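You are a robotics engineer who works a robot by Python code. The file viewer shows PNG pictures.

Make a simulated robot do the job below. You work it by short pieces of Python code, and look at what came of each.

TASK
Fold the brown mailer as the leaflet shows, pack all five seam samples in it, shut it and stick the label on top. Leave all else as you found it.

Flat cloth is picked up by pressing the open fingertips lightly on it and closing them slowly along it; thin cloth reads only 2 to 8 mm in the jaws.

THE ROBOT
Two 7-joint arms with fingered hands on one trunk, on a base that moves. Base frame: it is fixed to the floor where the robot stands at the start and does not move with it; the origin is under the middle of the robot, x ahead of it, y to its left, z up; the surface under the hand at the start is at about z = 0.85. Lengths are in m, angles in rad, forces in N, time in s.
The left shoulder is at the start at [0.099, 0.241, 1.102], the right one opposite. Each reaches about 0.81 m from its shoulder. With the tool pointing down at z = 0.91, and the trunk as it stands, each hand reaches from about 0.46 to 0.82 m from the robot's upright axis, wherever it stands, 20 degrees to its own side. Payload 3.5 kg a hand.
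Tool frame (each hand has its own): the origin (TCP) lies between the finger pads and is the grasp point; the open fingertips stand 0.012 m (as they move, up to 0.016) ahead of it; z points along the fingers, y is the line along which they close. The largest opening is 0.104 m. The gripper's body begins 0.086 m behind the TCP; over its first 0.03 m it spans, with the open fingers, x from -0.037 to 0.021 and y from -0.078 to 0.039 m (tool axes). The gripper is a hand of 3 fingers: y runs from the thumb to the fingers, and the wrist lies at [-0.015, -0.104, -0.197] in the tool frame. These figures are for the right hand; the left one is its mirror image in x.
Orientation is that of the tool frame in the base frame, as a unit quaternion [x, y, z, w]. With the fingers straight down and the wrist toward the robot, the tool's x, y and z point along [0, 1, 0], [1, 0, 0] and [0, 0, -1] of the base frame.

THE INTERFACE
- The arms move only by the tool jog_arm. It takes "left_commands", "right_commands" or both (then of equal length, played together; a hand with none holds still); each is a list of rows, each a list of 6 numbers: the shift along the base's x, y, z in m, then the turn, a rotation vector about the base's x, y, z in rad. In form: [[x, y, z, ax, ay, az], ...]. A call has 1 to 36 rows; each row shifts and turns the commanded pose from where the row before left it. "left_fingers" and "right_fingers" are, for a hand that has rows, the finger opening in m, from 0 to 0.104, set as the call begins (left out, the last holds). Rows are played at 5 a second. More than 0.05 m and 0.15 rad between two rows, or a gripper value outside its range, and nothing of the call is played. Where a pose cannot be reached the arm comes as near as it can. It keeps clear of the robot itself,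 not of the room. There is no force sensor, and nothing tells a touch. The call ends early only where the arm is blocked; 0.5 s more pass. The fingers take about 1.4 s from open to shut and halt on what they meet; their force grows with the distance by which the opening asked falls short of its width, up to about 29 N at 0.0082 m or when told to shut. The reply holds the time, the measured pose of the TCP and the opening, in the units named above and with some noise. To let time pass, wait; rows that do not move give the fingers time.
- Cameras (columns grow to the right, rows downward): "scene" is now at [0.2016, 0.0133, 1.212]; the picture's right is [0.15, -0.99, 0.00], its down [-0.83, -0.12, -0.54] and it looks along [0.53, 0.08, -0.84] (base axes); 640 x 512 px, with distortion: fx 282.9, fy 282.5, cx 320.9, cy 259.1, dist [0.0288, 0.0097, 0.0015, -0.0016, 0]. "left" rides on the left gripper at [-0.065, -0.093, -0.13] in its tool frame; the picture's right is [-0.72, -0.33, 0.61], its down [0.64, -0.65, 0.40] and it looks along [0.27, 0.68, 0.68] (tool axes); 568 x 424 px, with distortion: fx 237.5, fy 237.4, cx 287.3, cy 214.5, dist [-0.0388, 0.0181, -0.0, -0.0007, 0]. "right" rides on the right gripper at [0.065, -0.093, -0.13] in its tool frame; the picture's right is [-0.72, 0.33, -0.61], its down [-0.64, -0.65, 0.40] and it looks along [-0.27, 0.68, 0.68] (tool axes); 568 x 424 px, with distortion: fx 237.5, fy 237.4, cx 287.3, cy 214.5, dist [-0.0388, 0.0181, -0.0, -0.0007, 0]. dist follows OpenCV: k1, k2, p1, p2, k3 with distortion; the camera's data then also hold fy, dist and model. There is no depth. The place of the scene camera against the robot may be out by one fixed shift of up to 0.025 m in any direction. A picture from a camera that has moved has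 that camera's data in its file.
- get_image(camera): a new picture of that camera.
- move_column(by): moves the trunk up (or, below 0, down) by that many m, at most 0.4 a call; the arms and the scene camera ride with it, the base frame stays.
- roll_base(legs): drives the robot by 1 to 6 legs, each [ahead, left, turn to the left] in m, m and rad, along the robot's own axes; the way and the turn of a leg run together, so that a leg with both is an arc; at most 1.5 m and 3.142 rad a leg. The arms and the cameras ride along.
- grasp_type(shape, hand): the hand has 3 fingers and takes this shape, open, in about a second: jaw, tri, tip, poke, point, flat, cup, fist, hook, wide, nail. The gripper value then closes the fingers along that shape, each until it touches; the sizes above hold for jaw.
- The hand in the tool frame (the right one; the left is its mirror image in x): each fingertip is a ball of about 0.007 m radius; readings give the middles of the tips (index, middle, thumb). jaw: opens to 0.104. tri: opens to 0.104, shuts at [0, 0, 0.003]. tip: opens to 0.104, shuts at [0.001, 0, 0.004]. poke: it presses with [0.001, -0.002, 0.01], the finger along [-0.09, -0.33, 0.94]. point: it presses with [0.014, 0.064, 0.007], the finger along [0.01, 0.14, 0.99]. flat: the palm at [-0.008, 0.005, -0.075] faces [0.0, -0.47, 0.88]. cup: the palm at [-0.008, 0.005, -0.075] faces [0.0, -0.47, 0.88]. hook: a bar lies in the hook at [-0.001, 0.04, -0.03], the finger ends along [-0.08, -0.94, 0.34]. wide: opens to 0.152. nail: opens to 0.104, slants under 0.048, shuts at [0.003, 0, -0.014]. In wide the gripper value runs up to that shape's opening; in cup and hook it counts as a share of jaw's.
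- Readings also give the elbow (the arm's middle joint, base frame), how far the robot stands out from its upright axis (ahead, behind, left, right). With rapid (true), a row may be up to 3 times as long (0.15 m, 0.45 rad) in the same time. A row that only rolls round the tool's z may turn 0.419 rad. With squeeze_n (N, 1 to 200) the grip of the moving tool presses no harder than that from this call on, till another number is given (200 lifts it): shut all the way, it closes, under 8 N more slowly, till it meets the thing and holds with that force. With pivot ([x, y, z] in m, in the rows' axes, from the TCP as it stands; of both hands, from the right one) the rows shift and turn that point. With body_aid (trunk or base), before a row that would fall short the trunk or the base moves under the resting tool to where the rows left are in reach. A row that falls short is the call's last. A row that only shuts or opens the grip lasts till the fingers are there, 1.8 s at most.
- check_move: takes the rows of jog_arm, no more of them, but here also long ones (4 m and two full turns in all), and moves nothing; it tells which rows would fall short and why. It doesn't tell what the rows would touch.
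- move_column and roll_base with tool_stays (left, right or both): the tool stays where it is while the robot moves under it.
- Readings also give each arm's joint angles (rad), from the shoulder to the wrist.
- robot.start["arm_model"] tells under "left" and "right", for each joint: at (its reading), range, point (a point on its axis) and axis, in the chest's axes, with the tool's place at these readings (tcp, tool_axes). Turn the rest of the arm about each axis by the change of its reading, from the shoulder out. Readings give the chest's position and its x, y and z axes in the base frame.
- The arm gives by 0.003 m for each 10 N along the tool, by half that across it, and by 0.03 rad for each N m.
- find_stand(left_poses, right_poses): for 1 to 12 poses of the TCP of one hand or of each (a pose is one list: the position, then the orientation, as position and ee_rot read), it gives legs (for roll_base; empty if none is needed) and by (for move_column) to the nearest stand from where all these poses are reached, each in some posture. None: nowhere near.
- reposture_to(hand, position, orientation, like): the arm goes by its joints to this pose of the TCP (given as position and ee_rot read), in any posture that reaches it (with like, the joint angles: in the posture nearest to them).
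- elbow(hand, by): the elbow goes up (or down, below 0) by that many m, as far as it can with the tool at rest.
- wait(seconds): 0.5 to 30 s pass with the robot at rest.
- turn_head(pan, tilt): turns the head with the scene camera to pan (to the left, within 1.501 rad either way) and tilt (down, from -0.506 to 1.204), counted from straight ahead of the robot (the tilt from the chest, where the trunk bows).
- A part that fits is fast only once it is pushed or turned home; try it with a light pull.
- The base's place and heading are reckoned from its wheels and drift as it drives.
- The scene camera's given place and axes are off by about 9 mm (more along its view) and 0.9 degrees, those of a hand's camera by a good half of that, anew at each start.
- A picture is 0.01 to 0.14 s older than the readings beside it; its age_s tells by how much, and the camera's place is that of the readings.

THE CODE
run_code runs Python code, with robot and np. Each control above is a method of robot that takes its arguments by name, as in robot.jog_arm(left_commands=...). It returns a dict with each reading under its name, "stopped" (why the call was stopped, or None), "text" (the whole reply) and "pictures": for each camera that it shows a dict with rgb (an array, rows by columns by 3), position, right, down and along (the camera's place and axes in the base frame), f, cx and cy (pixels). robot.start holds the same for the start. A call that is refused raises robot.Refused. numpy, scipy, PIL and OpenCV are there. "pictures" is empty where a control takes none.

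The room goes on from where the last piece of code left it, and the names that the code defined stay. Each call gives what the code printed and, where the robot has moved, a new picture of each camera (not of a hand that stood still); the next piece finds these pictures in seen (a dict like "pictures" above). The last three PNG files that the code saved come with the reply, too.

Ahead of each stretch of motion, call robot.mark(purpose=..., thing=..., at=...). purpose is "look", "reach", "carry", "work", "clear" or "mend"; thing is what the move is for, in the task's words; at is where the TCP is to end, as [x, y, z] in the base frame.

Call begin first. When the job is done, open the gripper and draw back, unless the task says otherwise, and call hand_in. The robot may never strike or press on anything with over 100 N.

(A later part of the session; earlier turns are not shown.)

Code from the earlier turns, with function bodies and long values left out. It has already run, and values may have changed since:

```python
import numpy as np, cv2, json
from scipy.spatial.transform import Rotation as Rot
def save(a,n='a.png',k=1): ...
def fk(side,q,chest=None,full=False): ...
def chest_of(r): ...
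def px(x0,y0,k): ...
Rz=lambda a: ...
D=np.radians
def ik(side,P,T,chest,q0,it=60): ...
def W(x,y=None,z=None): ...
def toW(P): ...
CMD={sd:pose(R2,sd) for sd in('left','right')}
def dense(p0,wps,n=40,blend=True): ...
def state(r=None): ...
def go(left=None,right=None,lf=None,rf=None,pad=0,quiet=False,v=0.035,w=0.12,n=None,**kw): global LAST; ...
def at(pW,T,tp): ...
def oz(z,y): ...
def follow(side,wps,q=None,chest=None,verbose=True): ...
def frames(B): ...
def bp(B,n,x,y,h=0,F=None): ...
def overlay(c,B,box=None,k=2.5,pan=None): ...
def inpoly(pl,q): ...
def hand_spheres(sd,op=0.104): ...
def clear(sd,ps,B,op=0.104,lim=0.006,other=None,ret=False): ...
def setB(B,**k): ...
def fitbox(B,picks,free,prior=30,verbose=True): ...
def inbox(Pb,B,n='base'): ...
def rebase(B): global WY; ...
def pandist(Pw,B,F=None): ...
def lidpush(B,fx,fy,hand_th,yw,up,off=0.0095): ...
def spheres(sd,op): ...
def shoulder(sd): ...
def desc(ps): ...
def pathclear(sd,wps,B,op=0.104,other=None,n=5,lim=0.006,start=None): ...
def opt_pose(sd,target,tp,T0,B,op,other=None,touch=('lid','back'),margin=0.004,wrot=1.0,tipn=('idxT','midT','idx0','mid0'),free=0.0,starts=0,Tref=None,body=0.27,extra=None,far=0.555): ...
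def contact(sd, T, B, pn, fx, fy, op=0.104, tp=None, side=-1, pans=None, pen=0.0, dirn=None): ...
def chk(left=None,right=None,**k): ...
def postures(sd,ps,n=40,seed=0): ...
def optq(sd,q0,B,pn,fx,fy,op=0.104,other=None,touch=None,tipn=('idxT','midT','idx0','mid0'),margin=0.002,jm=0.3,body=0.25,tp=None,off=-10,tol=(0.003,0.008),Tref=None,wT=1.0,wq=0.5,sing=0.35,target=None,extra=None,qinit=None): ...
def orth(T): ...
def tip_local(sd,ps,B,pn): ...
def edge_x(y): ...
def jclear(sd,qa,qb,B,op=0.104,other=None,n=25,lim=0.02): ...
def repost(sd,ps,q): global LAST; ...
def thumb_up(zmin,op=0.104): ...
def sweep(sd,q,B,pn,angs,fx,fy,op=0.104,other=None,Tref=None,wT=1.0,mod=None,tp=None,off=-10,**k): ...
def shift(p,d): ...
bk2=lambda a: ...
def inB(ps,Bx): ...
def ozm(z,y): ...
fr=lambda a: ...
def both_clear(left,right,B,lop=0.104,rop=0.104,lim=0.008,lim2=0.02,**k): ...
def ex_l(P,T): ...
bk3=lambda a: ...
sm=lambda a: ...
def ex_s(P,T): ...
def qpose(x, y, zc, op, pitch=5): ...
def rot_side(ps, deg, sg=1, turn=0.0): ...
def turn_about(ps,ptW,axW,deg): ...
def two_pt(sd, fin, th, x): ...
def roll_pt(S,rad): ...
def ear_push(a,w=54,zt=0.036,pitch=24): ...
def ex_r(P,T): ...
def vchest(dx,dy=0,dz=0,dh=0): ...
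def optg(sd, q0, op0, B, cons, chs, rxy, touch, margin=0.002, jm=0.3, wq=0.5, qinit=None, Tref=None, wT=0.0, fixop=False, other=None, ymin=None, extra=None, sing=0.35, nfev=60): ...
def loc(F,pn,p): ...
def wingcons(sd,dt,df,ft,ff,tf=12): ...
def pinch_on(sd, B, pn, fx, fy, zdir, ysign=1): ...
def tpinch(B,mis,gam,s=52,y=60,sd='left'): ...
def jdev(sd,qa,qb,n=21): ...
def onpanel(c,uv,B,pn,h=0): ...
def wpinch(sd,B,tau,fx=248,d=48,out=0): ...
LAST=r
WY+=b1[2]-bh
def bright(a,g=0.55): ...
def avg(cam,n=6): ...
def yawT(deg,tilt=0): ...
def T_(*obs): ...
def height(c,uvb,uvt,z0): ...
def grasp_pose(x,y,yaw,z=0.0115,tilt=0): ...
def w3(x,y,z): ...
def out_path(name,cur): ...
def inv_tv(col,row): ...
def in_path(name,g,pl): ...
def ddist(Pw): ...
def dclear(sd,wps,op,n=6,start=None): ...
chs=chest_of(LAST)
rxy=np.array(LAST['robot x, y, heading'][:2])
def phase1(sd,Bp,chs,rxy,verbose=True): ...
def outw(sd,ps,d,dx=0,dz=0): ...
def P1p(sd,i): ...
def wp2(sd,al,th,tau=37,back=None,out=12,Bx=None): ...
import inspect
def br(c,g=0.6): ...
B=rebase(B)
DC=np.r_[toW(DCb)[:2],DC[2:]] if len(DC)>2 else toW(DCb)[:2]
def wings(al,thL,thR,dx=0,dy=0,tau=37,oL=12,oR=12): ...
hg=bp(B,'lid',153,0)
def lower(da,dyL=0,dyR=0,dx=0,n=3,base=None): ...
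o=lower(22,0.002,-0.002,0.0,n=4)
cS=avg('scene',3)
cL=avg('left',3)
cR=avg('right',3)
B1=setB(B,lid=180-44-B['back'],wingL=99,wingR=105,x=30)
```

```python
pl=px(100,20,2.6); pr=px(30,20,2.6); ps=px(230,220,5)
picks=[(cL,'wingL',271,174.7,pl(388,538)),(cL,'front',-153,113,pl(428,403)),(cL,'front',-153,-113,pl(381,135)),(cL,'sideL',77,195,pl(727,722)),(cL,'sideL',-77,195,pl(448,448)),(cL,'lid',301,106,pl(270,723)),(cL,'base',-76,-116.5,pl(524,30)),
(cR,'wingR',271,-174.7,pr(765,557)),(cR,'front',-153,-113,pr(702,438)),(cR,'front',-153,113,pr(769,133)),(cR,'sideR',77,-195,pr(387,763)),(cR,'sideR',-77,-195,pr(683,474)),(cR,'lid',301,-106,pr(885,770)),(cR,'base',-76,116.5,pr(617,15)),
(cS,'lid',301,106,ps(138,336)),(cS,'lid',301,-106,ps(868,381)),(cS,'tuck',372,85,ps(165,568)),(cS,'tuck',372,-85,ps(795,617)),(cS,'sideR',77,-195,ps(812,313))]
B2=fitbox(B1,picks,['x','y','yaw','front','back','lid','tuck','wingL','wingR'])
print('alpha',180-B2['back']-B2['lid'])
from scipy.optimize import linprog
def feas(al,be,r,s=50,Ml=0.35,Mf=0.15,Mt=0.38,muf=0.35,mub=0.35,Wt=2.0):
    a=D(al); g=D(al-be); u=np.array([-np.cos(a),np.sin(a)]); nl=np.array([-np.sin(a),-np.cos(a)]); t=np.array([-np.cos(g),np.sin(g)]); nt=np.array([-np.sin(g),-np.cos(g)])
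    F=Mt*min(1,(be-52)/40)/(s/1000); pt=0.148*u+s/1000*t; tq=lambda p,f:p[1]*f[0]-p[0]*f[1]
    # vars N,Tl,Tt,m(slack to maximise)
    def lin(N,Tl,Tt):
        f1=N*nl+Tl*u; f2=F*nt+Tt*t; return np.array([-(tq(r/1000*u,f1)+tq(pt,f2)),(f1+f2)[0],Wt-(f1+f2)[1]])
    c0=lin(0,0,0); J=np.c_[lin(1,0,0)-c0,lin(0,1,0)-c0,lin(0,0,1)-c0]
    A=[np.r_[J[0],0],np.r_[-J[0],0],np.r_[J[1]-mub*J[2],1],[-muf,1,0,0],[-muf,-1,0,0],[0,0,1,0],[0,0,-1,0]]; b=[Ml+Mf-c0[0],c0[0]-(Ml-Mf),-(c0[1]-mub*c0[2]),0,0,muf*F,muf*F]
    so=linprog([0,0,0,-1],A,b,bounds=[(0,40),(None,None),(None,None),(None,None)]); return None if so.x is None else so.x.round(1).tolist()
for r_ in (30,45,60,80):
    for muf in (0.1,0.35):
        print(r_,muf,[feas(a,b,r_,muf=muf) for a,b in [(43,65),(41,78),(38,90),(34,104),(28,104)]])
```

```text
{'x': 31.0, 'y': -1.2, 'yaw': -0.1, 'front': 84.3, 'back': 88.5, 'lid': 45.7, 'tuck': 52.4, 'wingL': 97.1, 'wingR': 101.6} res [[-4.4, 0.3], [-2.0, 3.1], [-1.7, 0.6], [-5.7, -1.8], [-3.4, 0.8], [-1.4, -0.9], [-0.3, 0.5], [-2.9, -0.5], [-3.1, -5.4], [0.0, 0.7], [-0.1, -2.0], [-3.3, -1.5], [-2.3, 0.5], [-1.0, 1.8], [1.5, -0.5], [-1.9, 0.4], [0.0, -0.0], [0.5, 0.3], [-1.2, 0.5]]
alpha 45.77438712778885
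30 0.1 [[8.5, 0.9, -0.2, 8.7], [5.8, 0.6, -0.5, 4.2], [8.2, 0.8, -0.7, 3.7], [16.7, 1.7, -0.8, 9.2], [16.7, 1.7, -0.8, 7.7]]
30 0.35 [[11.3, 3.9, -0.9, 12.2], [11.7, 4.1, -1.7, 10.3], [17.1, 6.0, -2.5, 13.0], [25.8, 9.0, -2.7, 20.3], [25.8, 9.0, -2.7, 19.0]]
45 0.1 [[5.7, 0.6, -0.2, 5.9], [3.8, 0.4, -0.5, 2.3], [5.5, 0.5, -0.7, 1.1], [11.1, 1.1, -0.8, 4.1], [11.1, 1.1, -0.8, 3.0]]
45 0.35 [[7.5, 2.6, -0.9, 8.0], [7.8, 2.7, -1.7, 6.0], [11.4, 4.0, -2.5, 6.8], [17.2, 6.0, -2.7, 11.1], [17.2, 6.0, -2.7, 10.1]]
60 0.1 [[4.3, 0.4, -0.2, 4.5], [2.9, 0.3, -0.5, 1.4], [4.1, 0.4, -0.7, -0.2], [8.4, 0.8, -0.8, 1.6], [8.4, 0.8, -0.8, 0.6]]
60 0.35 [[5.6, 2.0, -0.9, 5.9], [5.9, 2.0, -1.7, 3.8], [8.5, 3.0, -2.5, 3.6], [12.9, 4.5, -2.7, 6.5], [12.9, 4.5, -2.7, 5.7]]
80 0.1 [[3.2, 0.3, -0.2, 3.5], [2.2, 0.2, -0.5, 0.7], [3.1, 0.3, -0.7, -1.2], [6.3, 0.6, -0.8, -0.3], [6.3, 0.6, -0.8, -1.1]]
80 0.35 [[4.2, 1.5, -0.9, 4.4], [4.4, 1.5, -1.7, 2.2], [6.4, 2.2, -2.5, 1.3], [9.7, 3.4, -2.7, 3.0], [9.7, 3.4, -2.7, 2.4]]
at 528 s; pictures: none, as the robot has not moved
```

```python
DCb=W(np.r_[DC[:2],0]); B=rebase(B2); DC=toW(DCb)[:2]; print(DC); state()
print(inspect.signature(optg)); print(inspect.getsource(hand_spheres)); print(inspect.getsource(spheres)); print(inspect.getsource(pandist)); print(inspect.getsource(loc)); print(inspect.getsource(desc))
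for sd in ('left','right'):
    nm,Cn,rs=spheres(sd,0.002); print(sd,{n:((c*1000).round().tolist(),round(r*1000)) for n,c,r in zip(nm,Cn,rs)})
print(toW(np.r_[rxy,0]), toW(shoulder('left',chs)) if True else '')
```

```text
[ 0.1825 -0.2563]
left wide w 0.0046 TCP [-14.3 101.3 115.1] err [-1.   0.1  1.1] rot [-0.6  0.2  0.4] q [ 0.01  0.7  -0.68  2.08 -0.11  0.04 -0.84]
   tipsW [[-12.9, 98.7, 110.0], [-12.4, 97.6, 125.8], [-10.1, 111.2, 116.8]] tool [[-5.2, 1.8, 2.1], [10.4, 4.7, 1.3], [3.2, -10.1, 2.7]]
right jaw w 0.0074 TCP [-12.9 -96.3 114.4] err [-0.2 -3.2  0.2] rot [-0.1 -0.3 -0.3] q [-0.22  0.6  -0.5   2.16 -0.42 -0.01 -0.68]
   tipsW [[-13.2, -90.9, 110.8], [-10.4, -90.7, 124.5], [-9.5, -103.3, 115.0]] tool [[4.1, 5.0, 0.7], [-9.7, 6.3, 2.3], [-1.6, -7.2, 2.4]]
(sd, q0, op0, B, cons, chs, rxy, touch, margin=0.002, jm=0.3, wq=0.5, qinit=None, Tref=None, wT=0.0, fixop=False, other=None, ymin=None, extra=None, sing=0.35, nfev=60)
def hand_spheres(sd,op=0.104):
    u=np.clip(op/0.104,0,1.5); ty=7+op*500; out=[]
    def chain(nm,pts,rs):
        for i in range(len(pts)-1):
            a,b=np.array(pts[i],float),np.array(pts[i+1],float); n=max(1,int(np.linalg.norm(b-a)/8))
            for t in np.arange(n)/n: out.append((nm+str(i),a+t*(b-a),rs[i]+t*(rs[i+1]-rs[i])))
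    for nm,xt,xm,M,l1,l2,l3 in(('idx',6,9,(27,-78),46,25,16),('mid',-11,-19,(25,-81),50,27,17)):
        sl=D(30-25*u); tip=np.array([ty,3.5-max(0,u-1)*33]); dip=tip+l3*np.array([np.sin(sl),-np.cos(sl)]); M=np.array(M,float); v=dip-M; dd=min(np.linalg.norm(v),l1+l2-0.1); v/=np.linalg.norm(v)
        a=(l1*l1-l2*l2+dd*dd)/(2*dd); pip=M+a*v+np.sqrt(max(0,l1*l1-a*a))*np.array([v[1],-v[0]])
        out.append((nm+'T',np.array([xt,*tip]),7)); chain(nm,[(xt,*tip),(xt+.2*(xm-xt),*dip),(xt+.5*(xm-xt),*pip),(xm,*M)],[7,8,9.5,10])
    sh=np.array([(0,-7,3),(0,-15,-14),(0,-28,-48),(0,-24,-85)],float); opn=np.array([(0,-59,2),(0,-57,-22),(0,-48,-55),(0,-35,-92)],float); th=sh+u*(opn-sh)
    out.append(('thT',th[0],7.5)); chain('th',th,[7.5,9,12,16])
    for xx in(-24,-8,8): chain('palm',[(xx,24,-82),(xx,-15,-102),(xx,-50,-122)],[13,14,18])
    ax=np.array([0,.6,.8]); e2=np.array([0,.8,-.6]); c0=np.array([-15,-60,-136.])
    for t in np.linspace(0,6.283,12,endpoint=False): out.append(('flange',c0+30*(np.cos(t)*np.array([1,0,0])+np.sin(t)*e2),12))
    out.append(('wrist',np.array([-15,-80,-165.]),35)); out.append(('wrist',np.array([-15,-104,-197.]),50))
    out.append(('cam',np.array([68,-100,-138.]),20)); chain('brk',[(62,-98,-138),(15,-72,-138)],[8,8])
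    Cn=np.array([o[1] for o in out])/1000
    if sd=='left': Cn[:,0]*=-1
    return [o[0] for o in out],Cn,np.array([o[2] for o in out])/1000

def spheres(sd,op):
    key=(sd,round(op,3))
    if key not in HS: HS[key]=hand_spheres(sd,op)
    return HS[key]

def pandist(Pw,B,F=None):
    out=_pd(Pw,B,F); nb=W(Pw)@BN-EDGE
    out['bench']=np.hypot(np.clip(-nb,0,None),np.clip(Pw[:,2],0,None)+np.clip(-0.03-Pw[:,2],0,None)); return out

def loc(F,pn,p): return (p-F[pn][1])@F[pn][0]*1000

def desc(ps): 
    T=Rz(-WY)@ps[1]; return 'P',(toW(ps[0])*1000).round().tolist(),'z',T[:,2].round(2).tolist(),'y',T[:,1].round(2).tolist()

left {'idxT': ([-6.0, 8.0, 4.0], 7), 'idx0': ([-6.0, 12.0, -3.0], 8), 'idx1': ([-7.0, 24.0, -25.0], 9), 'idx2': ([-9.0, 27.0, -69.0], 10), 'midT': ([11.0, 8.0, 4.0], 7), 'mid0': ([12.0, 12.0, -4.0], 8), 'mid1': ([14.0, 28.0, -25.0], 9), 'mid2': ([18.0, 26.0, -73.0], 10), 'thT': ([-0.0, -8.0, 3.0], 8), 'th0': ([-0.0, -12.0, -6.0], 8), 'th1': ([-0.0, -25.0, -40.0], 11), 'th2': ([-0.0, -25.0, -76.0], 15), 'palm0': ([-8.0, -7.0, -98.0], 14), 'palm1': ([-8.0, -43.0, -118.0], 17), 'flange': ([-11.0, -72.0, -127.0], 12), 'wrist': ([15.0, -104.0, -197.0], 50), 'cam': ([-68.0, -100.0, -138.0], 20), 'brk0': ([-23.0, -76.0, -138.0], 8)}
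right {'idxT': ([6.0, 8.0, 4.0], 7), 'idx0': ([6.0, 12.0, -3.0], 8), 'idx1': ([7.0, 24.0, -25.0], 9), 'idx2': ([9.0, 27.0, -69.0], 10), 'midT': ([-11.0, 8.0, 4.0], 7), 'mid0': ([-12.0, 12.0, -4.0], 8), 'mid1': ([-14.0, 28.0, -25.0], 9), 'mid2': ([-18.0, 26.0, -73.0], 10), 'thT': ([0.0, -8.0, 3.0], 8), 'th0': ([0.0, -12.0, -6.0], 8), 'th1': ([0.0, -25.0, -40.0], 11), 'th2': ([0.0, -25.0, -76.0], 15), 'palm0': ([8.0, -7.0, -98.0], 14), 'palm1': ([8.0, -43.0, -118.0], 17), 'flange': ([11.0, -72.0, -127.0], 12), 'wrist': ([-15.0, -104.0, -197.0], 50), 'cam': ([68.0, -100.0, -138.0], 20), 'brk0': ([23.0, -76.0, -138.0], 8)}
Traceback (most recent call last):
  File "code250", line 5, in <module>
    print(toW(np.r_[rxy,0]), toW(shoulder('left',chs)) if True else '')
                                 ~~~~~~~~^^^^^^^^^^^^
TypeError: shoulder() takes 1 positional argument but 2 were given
at 528 s; pictures: none, as the robot has not moved
```

```python
chs=chest_of(LAST); print(toW(np.r_[rxy,0]),toW(shoulder('left')),toW(shoulder('right')))
hg=bp(B,'lid',153,0); al0=180-B['back']-B['lid']; print(hg,al0)
def Bab(al,be=None,**k): return setB(B,lid=180-al-B['back'],tuck=be or B['tuck'],**k)
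def mins(sd,ps,Bk,op,k=4,skip=()):
    d,nm=clear(sd,ps,Bk,op,ret=True); o=sorted([(round(float(v.min())*1000,1),n,nm[int(v.argmin())]) for n,v in d.items() if n not in skip]); return o[:k]
for al in (42,39,37):
  for rot in (0,0.5,1):
    Bk=Bab(al,wingL=89.5,wingR=89.5); sd='left'
    p=turn_about(CMD[sd],hg,[0,1,0],al-al0); pr_=turn_about(CMD[sd],hg,[0,1,0],(al-al0)*rot); p=shift((p[0],pr_[1]),[0,0.005,0])
    z=Rz(-WY)@p[1][:,2]; p2=shift(p,[-0.056,0.0,0.004])
    print(al,rot,desc(p),mins(sd,p,Bk,0.025,3,('wingL',)),mins(sd,p2,Bk,0.025,3))
```

```text
[-0.4286 -0.0176 -0.851 ] [-0.3966  0.2271  0.4123] [-0.359  -0.2524  0.4123]
[0.078  0.     0.0792] 45.77438712778885
42 0 ('P', [-15.0, 106.0, 108.0], 'z', [0.99, -0.13, -0.09], 'y', [-0.12, -0.99, 0.11]) [(11.8, 'tuck', 'palm0'), (16.9, 'stripL', 'thT'), (18.2, 'sideL', 'thT')] [(12.2, 'wingL', 'thT'), (20.7, 'stripL', 'thT'), (22.1, 'sideL', 'thT')]
42 0.5 ('P', [-15.0, 106.0, 108.0], 'z', [0.99, -0.13, -0.05], 'y', [-0.12, -0.99, 0.11]) [(14.5, 'tuck', 'palm0'), (17.0, 'stripL', 'thT'), (17.7, 'front', 'idx2')] [(12.2, 'wingL', 'thT'), (20.8, 'stripL', 'thT'), (22.0, 'front', 'idx1')]
42 1 ('P', [-15.0, 106.0, 108.0], 'z', [0.99, -0.13, -0.02], 'y', [-0.13, -0.99, 0.1]) [(15.3, 'front', 'idx2'), (16.4, 'bench', 'cam'), (17.2, 'stripL', 'thT')] [(12.2, 'wingL', 'thT'), (21.0, 'stripL', 'thT'), (21.5, 'front', 'idx1')]
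39 0 ('P', [-17.0, 106.0, 103.0], 'z', [0.99, -0.13, -0.09], 'y', [-0.12, -0.99, 0.11]) [(7.8, 'tuck', 'palm0'), (12.3, 'stripL', 'thT'), (13.5, 'sideL', 'thT')] [(12.6, 'wingL', 'thT'), (16.0, 'stripL', 'thT'), (17.3, 'sideL', 'thT')]
39 0.5 ('P', [-17.0, 106.0, 103.0], 'z', [0.99, -0.13, -0.03], 'y', [-0.13, -0.99, 0.1]) [(11.1, 'front', 'idx2'), (12.4, 'tuck', 'palm0'), (12.6, 'stripL', 'thT')] [(12.6, 'wingL', 'thT'), (16.3, 'stripL', 'thT'), (16.8, 'front', 'idx1')]
39 1 ('P', [-17.0, 106.0, 103.0], 'z', [0.99, -0.13, 0.03], 'y', [-0.13, -0.99, 0.09]) [(5.0, 'bench', 'cam'), (6.8, 'front', 'idx2'), (12.9, 'stripL', 'thT')] [(12.6, 'wingL', 'thT'), (15.9, 'front', 'idx1'), (16.6, 'stripL', 'thT')]
37 0 ('P', [-17.0, 106.0, 100.0], 'z', [0.99, -0.13, -0.09], 'y', [-0.12, -0.99, 0.11]) [(5.2, 'tuck', 'palm0'), (9.4, 'stripL', 'thT'), (10.3, 'sideL', 'thT')] [(12.9, 'wingL', 'thT'), (13.0, 'stripL', 'thT'), (13.9, 'tuck', 'mid2')]
37 0.5 ('P', [-17.0, 106.0, 100.0], 'z', [0.99, -0.13, -0.01], 'y', [-0.13, -0.99, 0.1]) [(6.6, 'front', 'idx2'), (8.7, 'bench', 'cam'), (9.7, 'stripL', 'thT')] [(12.9, 'wingL', 'thT'), (13.3, 'front', 'idx1'), (13.3, 'stripL', 'thT')]
37 1 ('P', [-17.0, 106.0, 100.0], 'z', [0.99, -0.13, 0.06], 'y', [-0.14, -0.99, 0.09]) [(-2.5, 'bench', 'cam'), (1.3, 'front', 'idx2'), (10.1, 'stripL', 'thT')] [(12.2, 'front', 'idx1'), (12.9, 'wingL', 'thT'), (13.7, 'stripL', 'thT')]
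at 528 s; pictures: none, as the robot has not moved
```

```python
def touch_pose(sd,Bk,pn,fx,fy,T,op=0.002,delta=0.0):
    # pose with orientation T whose nearest fingertip touches the outer face of panel pn at (fx,fy)
    R_,t_=frames(Bk)[pn]; n=R_[:,2]; nm,Cn,rs=spheres(sd,op); TW=Rz(-WY)@T
    ids=[nm.index(k) for k in('idxT','midT','thT')]; h=[(TW@Cn[i])@n+rs[i] for i in ids]; i=ids[int(np.argmax(h))]
    ctr=bp(Bk,pn,fx,fy)-n*(rs[i]+0.0015-delta); return at(ctr,T,Cn[i]),nm[i]
qL=np.array(LAST['left_joint angles']); qR=np.array(LAST['right_joint angles'])
for zz,yy in [((0,0,-1),(0.82,-0.57,0)),((0,-0.3,-0.95),(0.6,-0.8,0)),((0,-0.5,-0.87),(0.3,-0.9,0.4)),((0.15,-0.45,-0.88),(0.5,-0.8,0.4)),((-0.1,-0.4,-0.9),(0.3,-0.9,0.3))]:
    T=oz(zz,yy); print(zz,yy); q=np.array([0.62,0.94,-0.92,2.0,0.73,-0.63,-0.66])
    for al in(39,28,0):
        Bk=Bab(al,53 if al>35 else 95,wingL=90,wingR=90); p,tp=touch_pose('left',Bk,'lid',153+52,0,T); q,e=ik('left',p[0],p[1],chs,q,200)
        print('  ',al,tp,q.round(2),round(e,4),mins('left',p,Bk,0.002,2),(toW(p[0])*1000).round())
print('right')
for zz,yy in [((0.55,0.55,-0.63),(-0.7,0.7,0)),((0.55,0.55,-0.63),(-0.4,0.8,0.4)),((0.62,0.42,-0.66),(-0.55,0.83,0)),((0.62,0.42,-0.66),(-0.3,0.9,0.3))]:
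    T=oz(zz,yy); print(zz,yy); q=np.array([0.4,0.92,-0.74,2.43,0.49,-0.76,-0.51])
    for al,be in[(39,52),(37,78),(33,104),(24,103)]:
        Bk=Bab(al,be,wingL=90,wingR=90); p,tp=touch_pose('right',Bk,'tuck',301+48,0,T); q,e=ik('right',p[0],p[1],chs,q,200)
        print('  ',al,tp,q.round(2),round(e,4),mins('right',p,Bk,0.002,2),(toW(p[0])*1000).round(),np.linalg.norm(fk('right',q,chs,True)[2][5][:2]-rxy).round(3))
```

```text
(0, 0, -1) (0.82, -0.57, 0)
   39 thT [ 0.77  0.11 -0.8   1.77  0.46 -1.51  0.27] 0.0 [(-0.5, 'lid', 'thT'), (35.1, 'back', 'midT')] [ 50.  -5. 122.]
   28 thT [ 0.75  0.12 -0.81  1.79  0.44 -1.5   0.28] 0.0002 [(-0.5, 'lid', 'thT'), (31.9, 'back', 'midT')] [ 43.  -5. 115.]
   0 idxT [ 0.67  0.18 -0.82  1.87  0.42 -1.47  0.29] 0.0 [(-0.5, 'lid', 'idxT'), (33.5, 'back', 'mid1')] [23.  9. 91.]
(0, -0.3, -0.95) (0.6, -0.8, 0)
   39 thT [ 0.8   0.35 -0.83  1.73  1.   -1.06 -0.02] 0.0 [(-0.5, 'lid', 'thT'), (37.1, 'back', 'midT')] [ 48.  -5. 124.]
   28 thT [ 0.77  0.36 -0.84  1.75  0.98 -1.04 -0.02] 0.0002 [(-0.5, 'lid', 'thT'), (33.8, 'back', 'midT')] [ 41.  -5. 116.]
   0 thT [ 0.72  0.37 -0.85  1.75  0.96 -1.   -0.03] 0.0 [(-0.5, 'lid', 'thT'), (27.8, 'back', 'mid0')] [31. -5. 93.]
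(0, -0.5, -0.87) (0.3, -0.9, 0.4)
   39 thT [ 0.89  0.45 -0.98  1.52  1.72 -0.82 -0.78] 0.0001 [(-0.5, 'lid', 'thT'), (24.1, 'tuck', 'cam')] [ 46.  -5. 125.]
   28 thT [ 0.87  0.46 -0.98  1.54  1.71 -0.81 -0.78] 0.0002 [(-0.5, 'lid', 'thT'), (37.3, 'tuck', 'cam')] [ 39.  -5. 118.]
   0 thT [ 0.82  0.47 -0.99  1.54  1.71 -0.78 -0.83] 0.0 [(-0.5, 'lid', 'thT'), (32.6, 'back', 'midT')] [28. -5. 95.]
(0.15, -0.45, -0.88) (0.5, -0.8, 0.4)
   39 thT [ 0.75  0.47 -0.89  1.76  1.19 -0.73 -0.3 ] 0.0 [(-0.5, 'lid', 'thT'), (21.7, 'wingL', 'flange')] [ 47.  -5. 125.]
   28 thT [ 0.72  0.48 -0.9   1.77  1.17 -0.71 -0.29] 0.0002 [(-0.5, 'lid', 'thT'), (38.2, 'wingL', 'flange')] [ 40.  -5. 118.]
   0 thT [ 0.67  0.49 -0.91  1.77  1.16 -0.67 -0.33] 0.0 [(-0.5, 'lid', 'thT'), (30.8, 'back', 'midT')] [29. -5. 95.]
(-0.1, -0.4, -0.9) (0.3, -0.9, 0.3)
   39 thT [ 0.96  0.39 -0.99  1.45  1.66 -0.97 -0.66] 0.0001 [(-0.5, 'lid', 'thT'), (37.9, 'tuck', 'cam')] [ 46.  -6. 124.]
   28 thT [ 0.94  0.41 -0.99  1.47  1.65 -0.95 -0.65] 0.0002 [(-0.5, 'lid', 'thT'), (37.0, 'back', 'midT')] [ 39.  -6. 117.]
   0 thT [ 0.89  0.41 -1.    1.48  1.64 -0.92 -0.69] 0.0 [(-0.5, 'lid', 'thT'), (31.6, 'back', 'midT')] [29. -6. 94.]
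right
(0.55, 0.55, -0.63) (-0.7, 0.7, 0)
   39 idxT [ 0.97  0.87 -1.23  2.34  1.29 -0.68 -1.3 ] 0.0 [(-0.5, 'tuck', 'idxT'), (27.6, 'lid', 'thT')] [-79.  -5. 177.] 0.36
   37 thT [ 0.9   0.84 -1.27  2.31  1.17 -0.64 -1.3 ] 0.0 [(-0.5, 'tuck', 'thT'), (39.1, 'lid', 'th1')] [-90.   4. 145.] 0.347
   33 thT [ 0.88  0.83 -1.31  2.22  1.22 -0.59 -1.41] 0.0 [(-0.5, 'tuck', 'thT'), (26.6, 'front', 'idxT')] [-78.   4. 119.] 0.358
   24 thT [ 0.84  0.82 -1.34  2.19  1.2  -0.54 -1.45] 0.0 [(-0.5, 'tuck', 'thT'), (4.0, 'front', 'idxT')] [-83.   4.  96.] 0.353
(0.55, 0.55, -0.63) (-0.4, 0.8, 0.4)
   39 thT [ 0.57  0.86 -1.02  2.4   0.88 -0.49 -0.79] 0.0 [(-0.5, 'tuck', 'thT'), (41.0, 'lid', 'midT')] [-91.   5. 175.] 0.33
   37 thT [ 0.55  0.86 -1.08  2.33  0.9  -0.4  -0.87] 0.0 [(-0.5, 'tuck', 'thT'), (34.6, 'lid', 'midT')] [-87.   5. 149.] 0.333
   33 thT [ 0.6   0.86 -1.16  2.23  0.98 -0.31 -0.97] 0.0001 [(-0.5, 'tuck', 'thT'), (27.6, 'lid', 'mid0')] [-75.   5. 122.] 0.343
   24 thT [ 0.58  0.85 -1.22  2.18  0.98 -0.24 -1.02] 0.0 [(-0.5, 'tuck', 'thT'), (10.1, 'front', 'idxT')] [-80.   5.  99.] 0.339
(0.62, 0.42, -0.66) (-0.55, 0.83, 0)
   39 idxT [ 0.82  0.8  -1.09  2.43  0.94 -0.85 -0.93] 0.0001 [(-0.5, 'tuck', 'idxT'), (29.4, 'lid', 'thT')] [-80.  -6. 177.] 0.33
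   37 thT [ 0.74  0.76 -1.14  2.4   0.82 -0.82 -0.94] 0.0 [(-0.5, 'tuck', 'thT'), (40.7, 'lid', 'midT')] [-89.   5. 146.] 0.317
   33 thT [ 0.72  0.76 -1.17  2.31  0.83 -0.73 -1.02] 0.0 [(-0.5, 'tuck', 'thT'), (26.8, 'front', 'idxT')] [-77.   5. 119.] 0.328
   24 thT [ 0.67  0.76 -1.2   2.27  0.79 -0.68 -1.05] 0.0 [(-0.5, 'tuck', 'thT'), (3.7, 'front', 'idxT')] [-82.   5.  96.] 0.323
(0.62, 0.42, -0.66) (-0.3, 0.9, 0.3)
   39 thT [ 0.47  0.73 -0.93  2.49  0.59 -0.76 -0.61] 0.0 [(-0.5, 'tuck', 'thT'), (39.3, 'lid', 'midT')] [-90.   6. 175.] 0.3
   37 thT [ 0.43  0.74 -0.96  2.42  0.57 -0.67 -0.66] 0.0 [(-0.5, 'tuck', 'thT'), (33.6, 'lid', 'midT')] [-87.   6. 148.] 0.303
   33 thT [ 0.43  0.75 -1.    2.32  0.59 -0.57 -0.71] 0.0 [(-0.5, 'tuck', 'thT'), (27.5, 'lid', 'mid1')] [-75.   6. 122.] 0.314
   24 midT [ 0.36  0.8  -1.03  2.26  0.58 -0.43 -0.77] 0.0 [(-1.3, 'front', 'thT'), (-0.5, 'tuck', 'midT')] [-83.  -9.  86.] 0.315
at 528 s; pictures: none, as the robot has not moved
```

```python
def lowp(sd,al,rot,dy):
    p=turn_about(CMD[sd],hg,[0,1,0],al-al0); pr_=turn_about(CMD[sd],hg,[0,1,0],(al-al0)*rot); return shift((p[0],pr_[1]),[0,dy,0])
pLa=lowp('left',39,0.4,0.005); pRa=lowp('right',39,0.4,-0.007)
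Bk=Bab(39,wingL=89.5,wingR=90.5)
TL=oz((0,-0.3,-0.95),(0.6,-0.8,0)); pLt,_=touch_pose('left',Bk,'lid',153+52,0,TL)
def slerp(Ta,Tb,u): return Rot.from_rotvec(Rot.from_matrix(Tb@Ta.T).as_rotvec()*u).as_matrix()@Ta
def PW(mm,T): return (W(np.array(mm,float)/1000),T)
T0=pLa[1]
wl=[shift(pLa,[-0.03,0.001,0.002]),shift(pLa,[-0.062,0.003,0.005]),PW([-80,140,110],slerp(T0,TL,0.03)),PW([-72,172,118],slerp(T0,TL,0.14)),PW([-45,176,145],slerp(T0,TL,0.4)),PW([0,155,172],slerp(T0,TL,0.7)),PW([45,95,172],slerp(T0,TL,0.92)),PW([58,25,158],TL),shift(pLt,[0.008,0,0.013])]
q=follow('left',[pLa]+wl); follow('right',[pRa])
Ps,Rs=dense(pLa,wl,3)
for i,(P,T) in enumerate(zip(Ps,Rs.as_matrix())): print(round(i/3,1),mins('left',(P,T),Bk,0.025,2))
chk(left=[pLa]+wl)
```

```text
[-0.04  0.68 -0.64  2.02 -0.14  0.14 -0.88] 0.0 elbow [-0.42  0.4   0.17] wrist [-0.2   0.24  0.12]
[-0.16  0.69 -0.6   2.1  -0.16  0.15 -0.92] 0.0 elbow [-0.45  0.4   0.17] wrist [-0.23  0.24  0.12]
[-0.3   0.7  -0.54  2.17 -0.18  0.17 -0.96] 0.0 elbow [-0.48  0.41  0.18] wrist [-0.26  0.24  0.12]
[-0.35  0.79 -0.46  2.19 -0.12  0.2  -0.9 ] 0.0001 elbow [-0.48  0.43  0.2 ] wrist [-0.26  0.27  0.13]
[-0.36  0.93 -0.38  2.27  0.03  0.09 -0.74] 0.0001 elbow [-0.47  0.46  0.23] wrist [-0.25  0.3   0.16]
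[-0.01  1.11 -0.49  2.4   0.43 -0.31 -0.43] 0.0 elbow [-0.41  0.49  0.26] wrist [-0.21  0.3   0.24]
[ 0.58  0.98 -0.68  2.25  1.06 -0.76 -0.3 ] 0.0 elbow [-0.31  0.48  0.26] wrist [-0.11  0.28  0.32]
[ 0.83  0.66 -0.76  1.92  1.2  -1.03 -0.13] 0.0 elbow [-0.22  0.41  0.24] wrist [-0.02  0.24  0.33]
[ 0.9   0.45 -0.85  1.75  1.13 -1.07 -0.01] 0.0002 elbow [-0.19  0.35  0.23] wrist [0.01 0.17 0.32]
[ 0.88  0.37 -0.89  1.71  1.05 -1.03  0.01] 0.0 elbow [-0.19  0.33  0.22] wrist [0.   0.14 0.3 ]
[-0.26  0.55 -0.46  2.1  -0.45  0.1  -0.72] 0.0 elbow [-0.41 -0.41  0.16] wrist [-0.2  -0.23  0.12]
0.0 [(9.2, 'wingL', 'thT'), (11.4, 'tuck', 'palm0')]
0.3 [(9.5, 'wingL', 'thT'), (11.6, 'tuck', 'palm0')]
0.7 [(9.8, 'wingL', 'thT'), (13.5, 'front', 'idx2')]
1.0 [(10.0, 'wingL', 'thT'), (14.5, 'front', 'idx2')]
1.3 [(10.7, 'wingL', 'thT'), (15.8, 'front', 'idx1')]
1.7 [(12.6, 'wingL', 'thT'), (16.8, 'front', 'idx1')]
2.0 [(18.0, 'front', 'idx0'), (18.4, 'stripL', 'thT')]
2.3 [(16.2, 'wingL', 'idxT'), (17.5, 'stripL', 'idxT')]
2.7 [(15.6, 'wingL', 'idxT'), (16.5, 'stripL', 'idxT')]
3.0 [(17.6, 'stripL', 'idxT'), (18.7, 'sideL', 'idxT')]
3.3 [(19.2, 'tuck', 'mid2'), (23.1, 'stripL', 'idxT')]
3.7 [(23.1, 'tuck', 'mid2'), (31.1, 'wingL', 'idxT')]
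4.0 [(29.3, 'tuck', 'mid2'), (39.8, 'wingL', 'idxT')]
4.3 [(27.7, 'tuck', 'mid2'), (39.2, 'wingL', 'idx0')]
4.7 [(28.1, 'tuck', 'idx2'), (38.3, 'wingL', 'idx0')]
5.0 [(30.1, 'tuck', 'idx2'), (37.3, 'wingL', 'idx1')]
5.3 [(24.9, 'lid', 'idx1'), (26.1, 'wingL', 'idx1')]
5.7 [(25.3, 'lid', 'idx1'), (25.3, 'wingL', 'idx1')]
6.0 [(31.3, 'wingL', 'idxT'), (31.4, 'lid', 'idxT')]
6.3 [(29.5, 'lid', 'idxT'), (31.0, 'wingL', 'idxT')]
6.7 [(28.9, 'lid', 'thT'), (29.2, 'wingL', 'thT')]
7.0 [(29.0, 'lid', 'thT'), (30.9, 'wingL', 'thT')]
7.3 [(27.9, 'lid', 'thT'), (35.0, 'wingL', 'thT')]
7.7 [(26.9, 'lid', 'thT'), (48.6, 'wingL', 'th0')]
8.0 [(26.0, 'lid', 'thT'), (64.3, 'wingL', 'th1')]
8.3 [(20.1, 'lid', 'thT'), (63.9, 'back', 'midT')]
8.7 [(14.1, 'lid', 'thT'), (56.8, 'back', 'midT')]
9.0 [(8.2, 'lid', 'thT'), (49.7, 'back', 'midT')]
every row is in reach
at 528 s; pictures: scene
```

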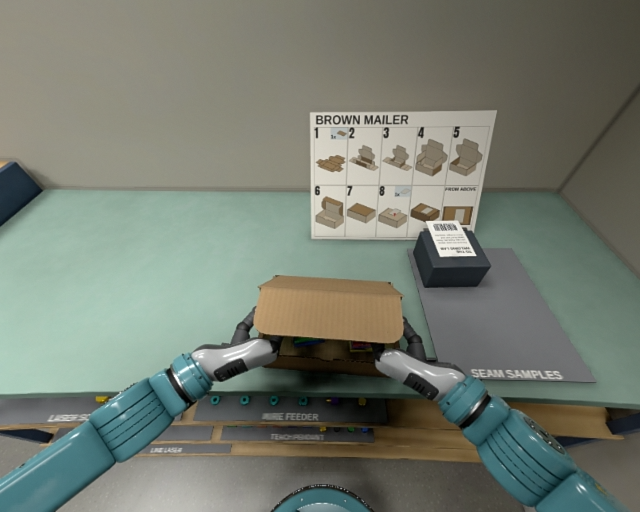

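```python
robot.mark(purpose='work',thing='brown mailer lid: lower further',at=pLa[0].tolist())
go(left=[pLa],right=[pRa],v=0.006,w=0.04)
robot.mark(purpose='clear',thing='left wing of the brown mailer',at=wl[3][0].tolist())
go(left=[shift(pLa,[-0.002,0,0])],lf=0.025,n=2,quiet=True)
go(left=wl[:4],v=0.022,w=0.1)
cS=avg('scene',3); cL=avg('left',3); cR=avg('right',3)
B1=Bab(39,wingL=89,wingR=91)
save(overlay(br(cS),B1,(210,220,430,420),5),'s.png'); save(overlay(br(cL),B1,(100,20,538,400),2.6),'l.png'); save(overlay(br(cR),B1,(30,20,468,400),2.6),'r.png')
```

```text
left wide w 0.0046 TCP [-18.4 104.8 104. ] err [-1.7 -1.3  1. ] rot [-0.4 -0.2  0.1] q [-0.04  0.67 -0.64  2.02 -0.15  0.15 -0.88]
   tipsW [[-18.2, 102.3, 99.6], [-17.2, 101.1, 114.8], [-14.3, 114.8, 106.0]] tool [[-4.6, 2.0, 0.7], [10.4, 4.7, 1.3], [3.2, -10.1, 2.7]]
right jaw w 0.0068 TCP [ -16.2 -102.5  105.3] err [-0.1 -2.4  2. ] rot [-0.  -0.3 -0.1] q [-0.26  0.56 -0.45  2.1  -0.45  0.11 -0.72]
   tipsW [[-16.0, -97.9, 99.1], [-14.7, -95.3, 116.3], [-13.3, -110.1, 105.1]] tool [[6.6, 3.9, 1.0], [-10.3, 8.0, 2.1], [-0.7, -7.9, 1.8]]
left wide w 0.0243 TCP [-72.2 170.7 117.8] err [-0.2 -1.3 -0.2] rot [ 0.2  0.  -0.1] q [-0.36  0.92 -0.38  2.27  0.01  0.09 -0.73]
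   tipsW [[-71.0, 150.3, 115.3], [-66.7, 154.4, 130.9], [-68.8, 191.4, 112.7]] tool [[-5.7, 19.4, 3.8], [11.0, 18.3, 3.6], [-0.2, -21.4, 2.5]]
right jaw w 0.0058 TCP [ -16.6 -102.5  105.4] err [-0.5 -2.4  2.1] rot [-0.2 -0.3 -0.1] q [-0.26  0.56 -0.45  2.1  -0.45  0.1  -0.72]
   tipsW [[-16.5, -97.9, 99.2], [-14.8, -95.1, 115.6], [-14.5, -109.8, 104.5]] tool [[6.6, 3.9, 1.0], [-9.6, 8.1, 2.5], [0.1, -7.6, 1.2]]
at 532 s; pictures: scene, right, left, s.png, l.png, r.png
```

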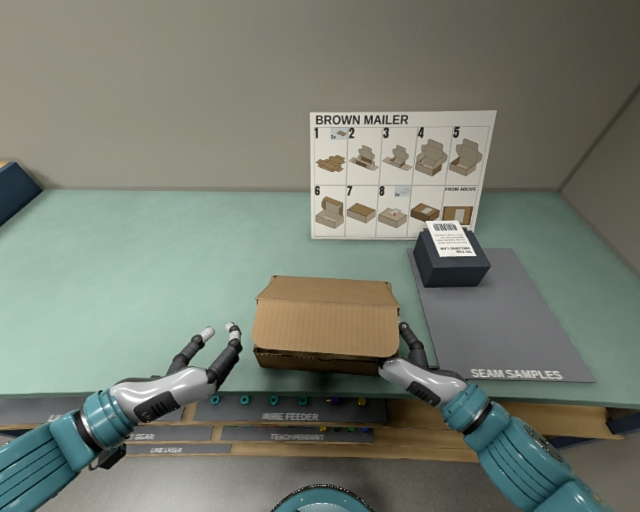

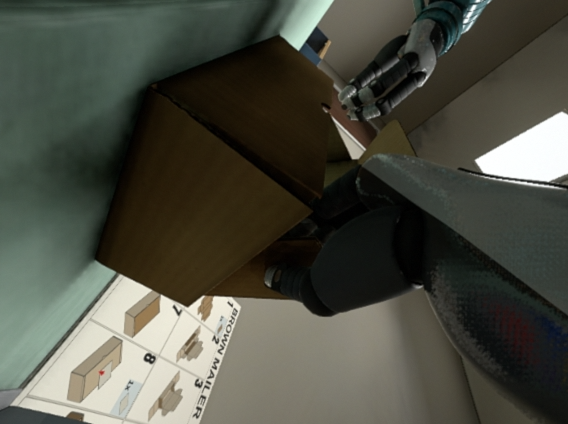

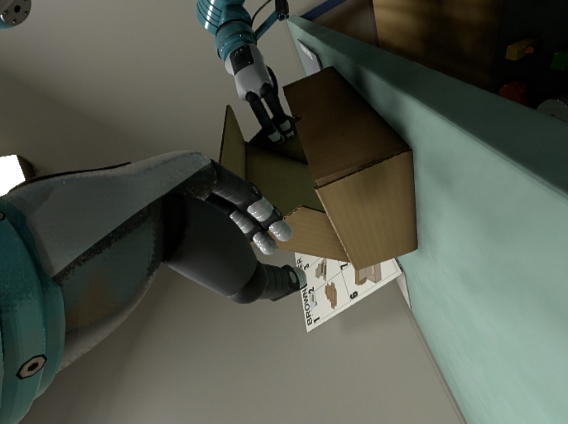

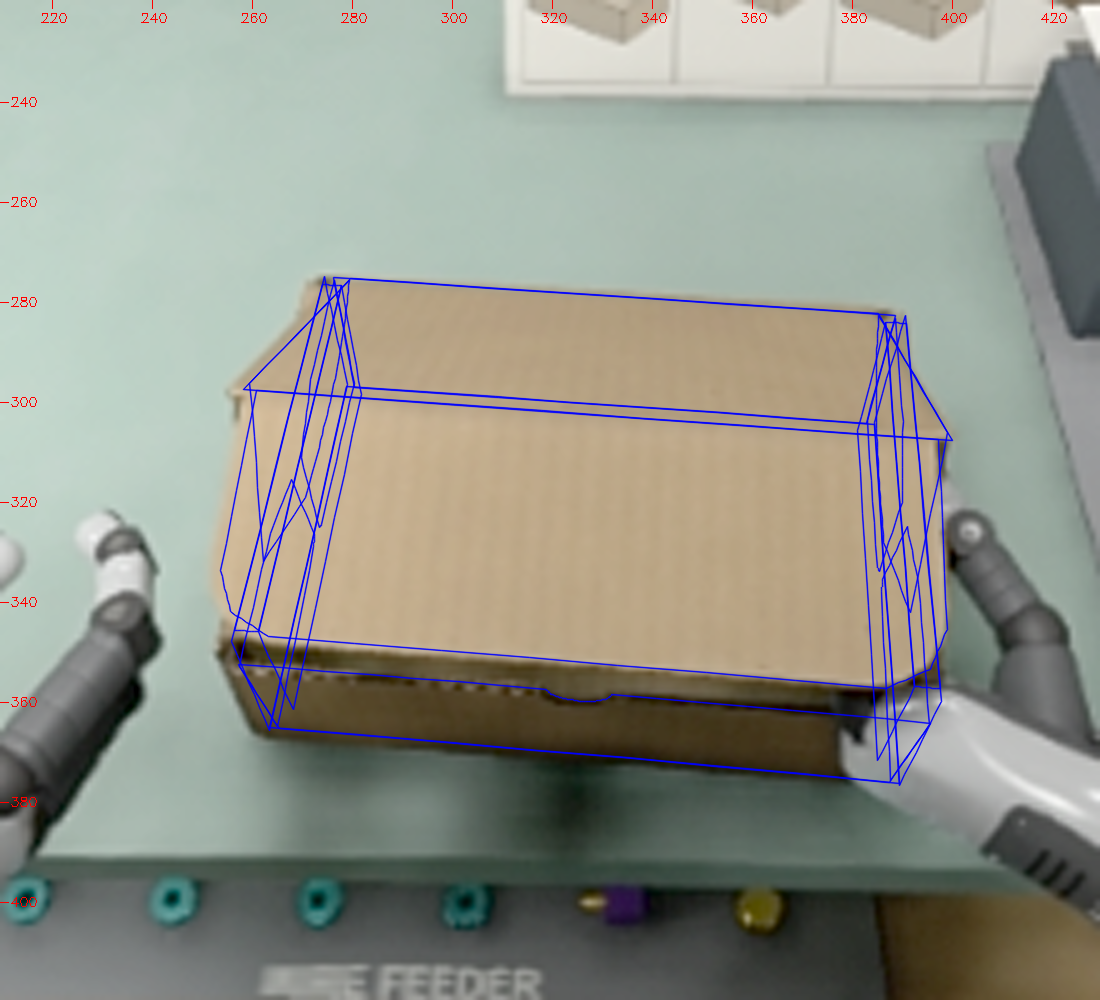

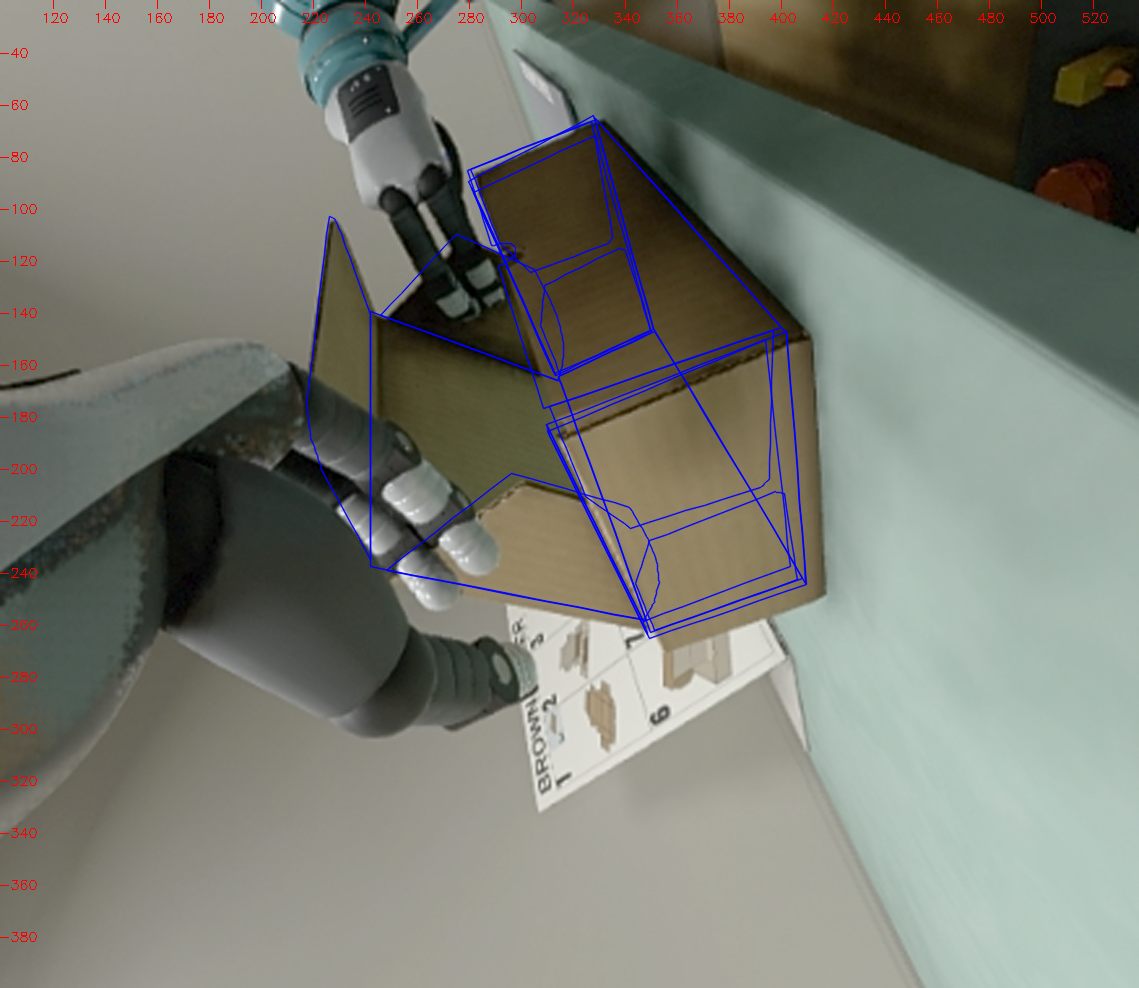

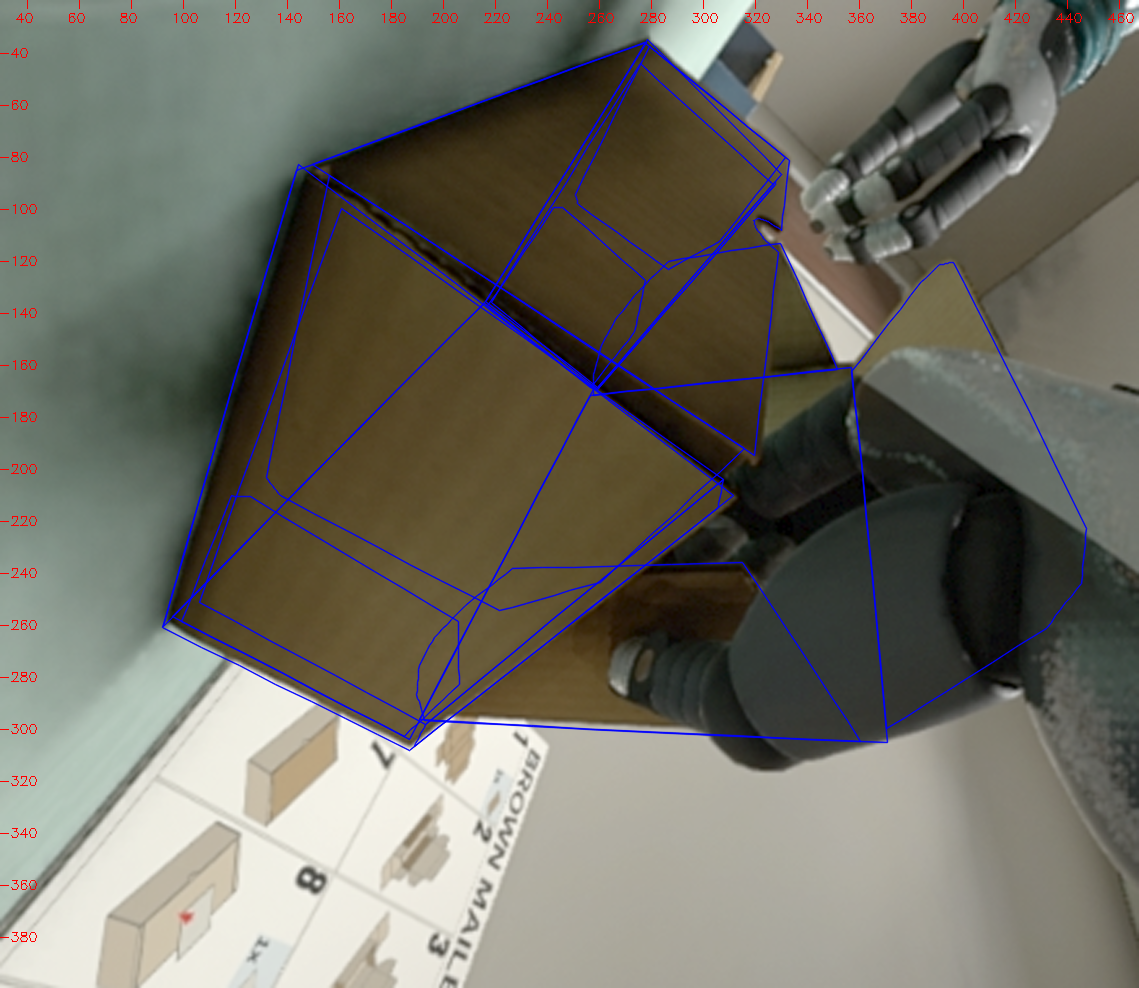

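```python
B=setB(Bab(39,wingL=89,wingR=91),y=2.5)
def tipsW(sd): 
    import re
    ks=[k for k in LAST if k.startswith(sd) and 'tip' in k.lower()]; return ks
print(tipsW('left'))
robot.mark(purpose='reach',thing='brown mailer lid (hold it down)',at=pLt[0].tolist())
go(left=wl[4:],lf=0.002,v=0.03,w=0.12)
cS=avg('scene',3); cL=avg('left',3); cR=avg('right',3)
save(overlay(br(cS),B,(210,220,430,420),5),'s.png'); save(overlay(br(cL),B,(100,20,538,400),2.6),'l.png'); save(overlay(br(cR),B,(30,20,468,400),2.6),'r.png')
```

```text
['left_fingertips']
left wide w 0.0 TCP [ 54.5  -6.9 134.9] err [-1.6 -1.8 -1.7] rot [-0.   0.3  0.1] q [ 0.88  0.37 -0.9   1.7   1.05 -1.02  0.02]
   tipsW [[47.3, -12.0, 134.4], [64.5, -3.0, 130.2], [58.2, -11.0, 137.4]] tool [[-8.6, -0.7, 2.1], [11.0, 2.2, 3.3], [0.0, 6.0, -1.1]]
right jaw w 0.0058 TCP [ -16.7 -102.4  105.5] err [-0.6 -2.3  2.2] rot [-0.2 -0.3 -0.1] q [-0.26  0.56 -0.45  2.1  -0.45  0.1  -0.72]
   tipsW [[-16.5, -97.8, 99.3], [-14.8, -95.0, 115.7], [-13.7, -108.7, 103.8]] tool [[6.6, 3.9, 1.0], [-9.6, 8.1, 2.5], [1.0, -6.7, 2.2]]
at 541 s; pictures: scene, left, s.png, l.png, r.png
```

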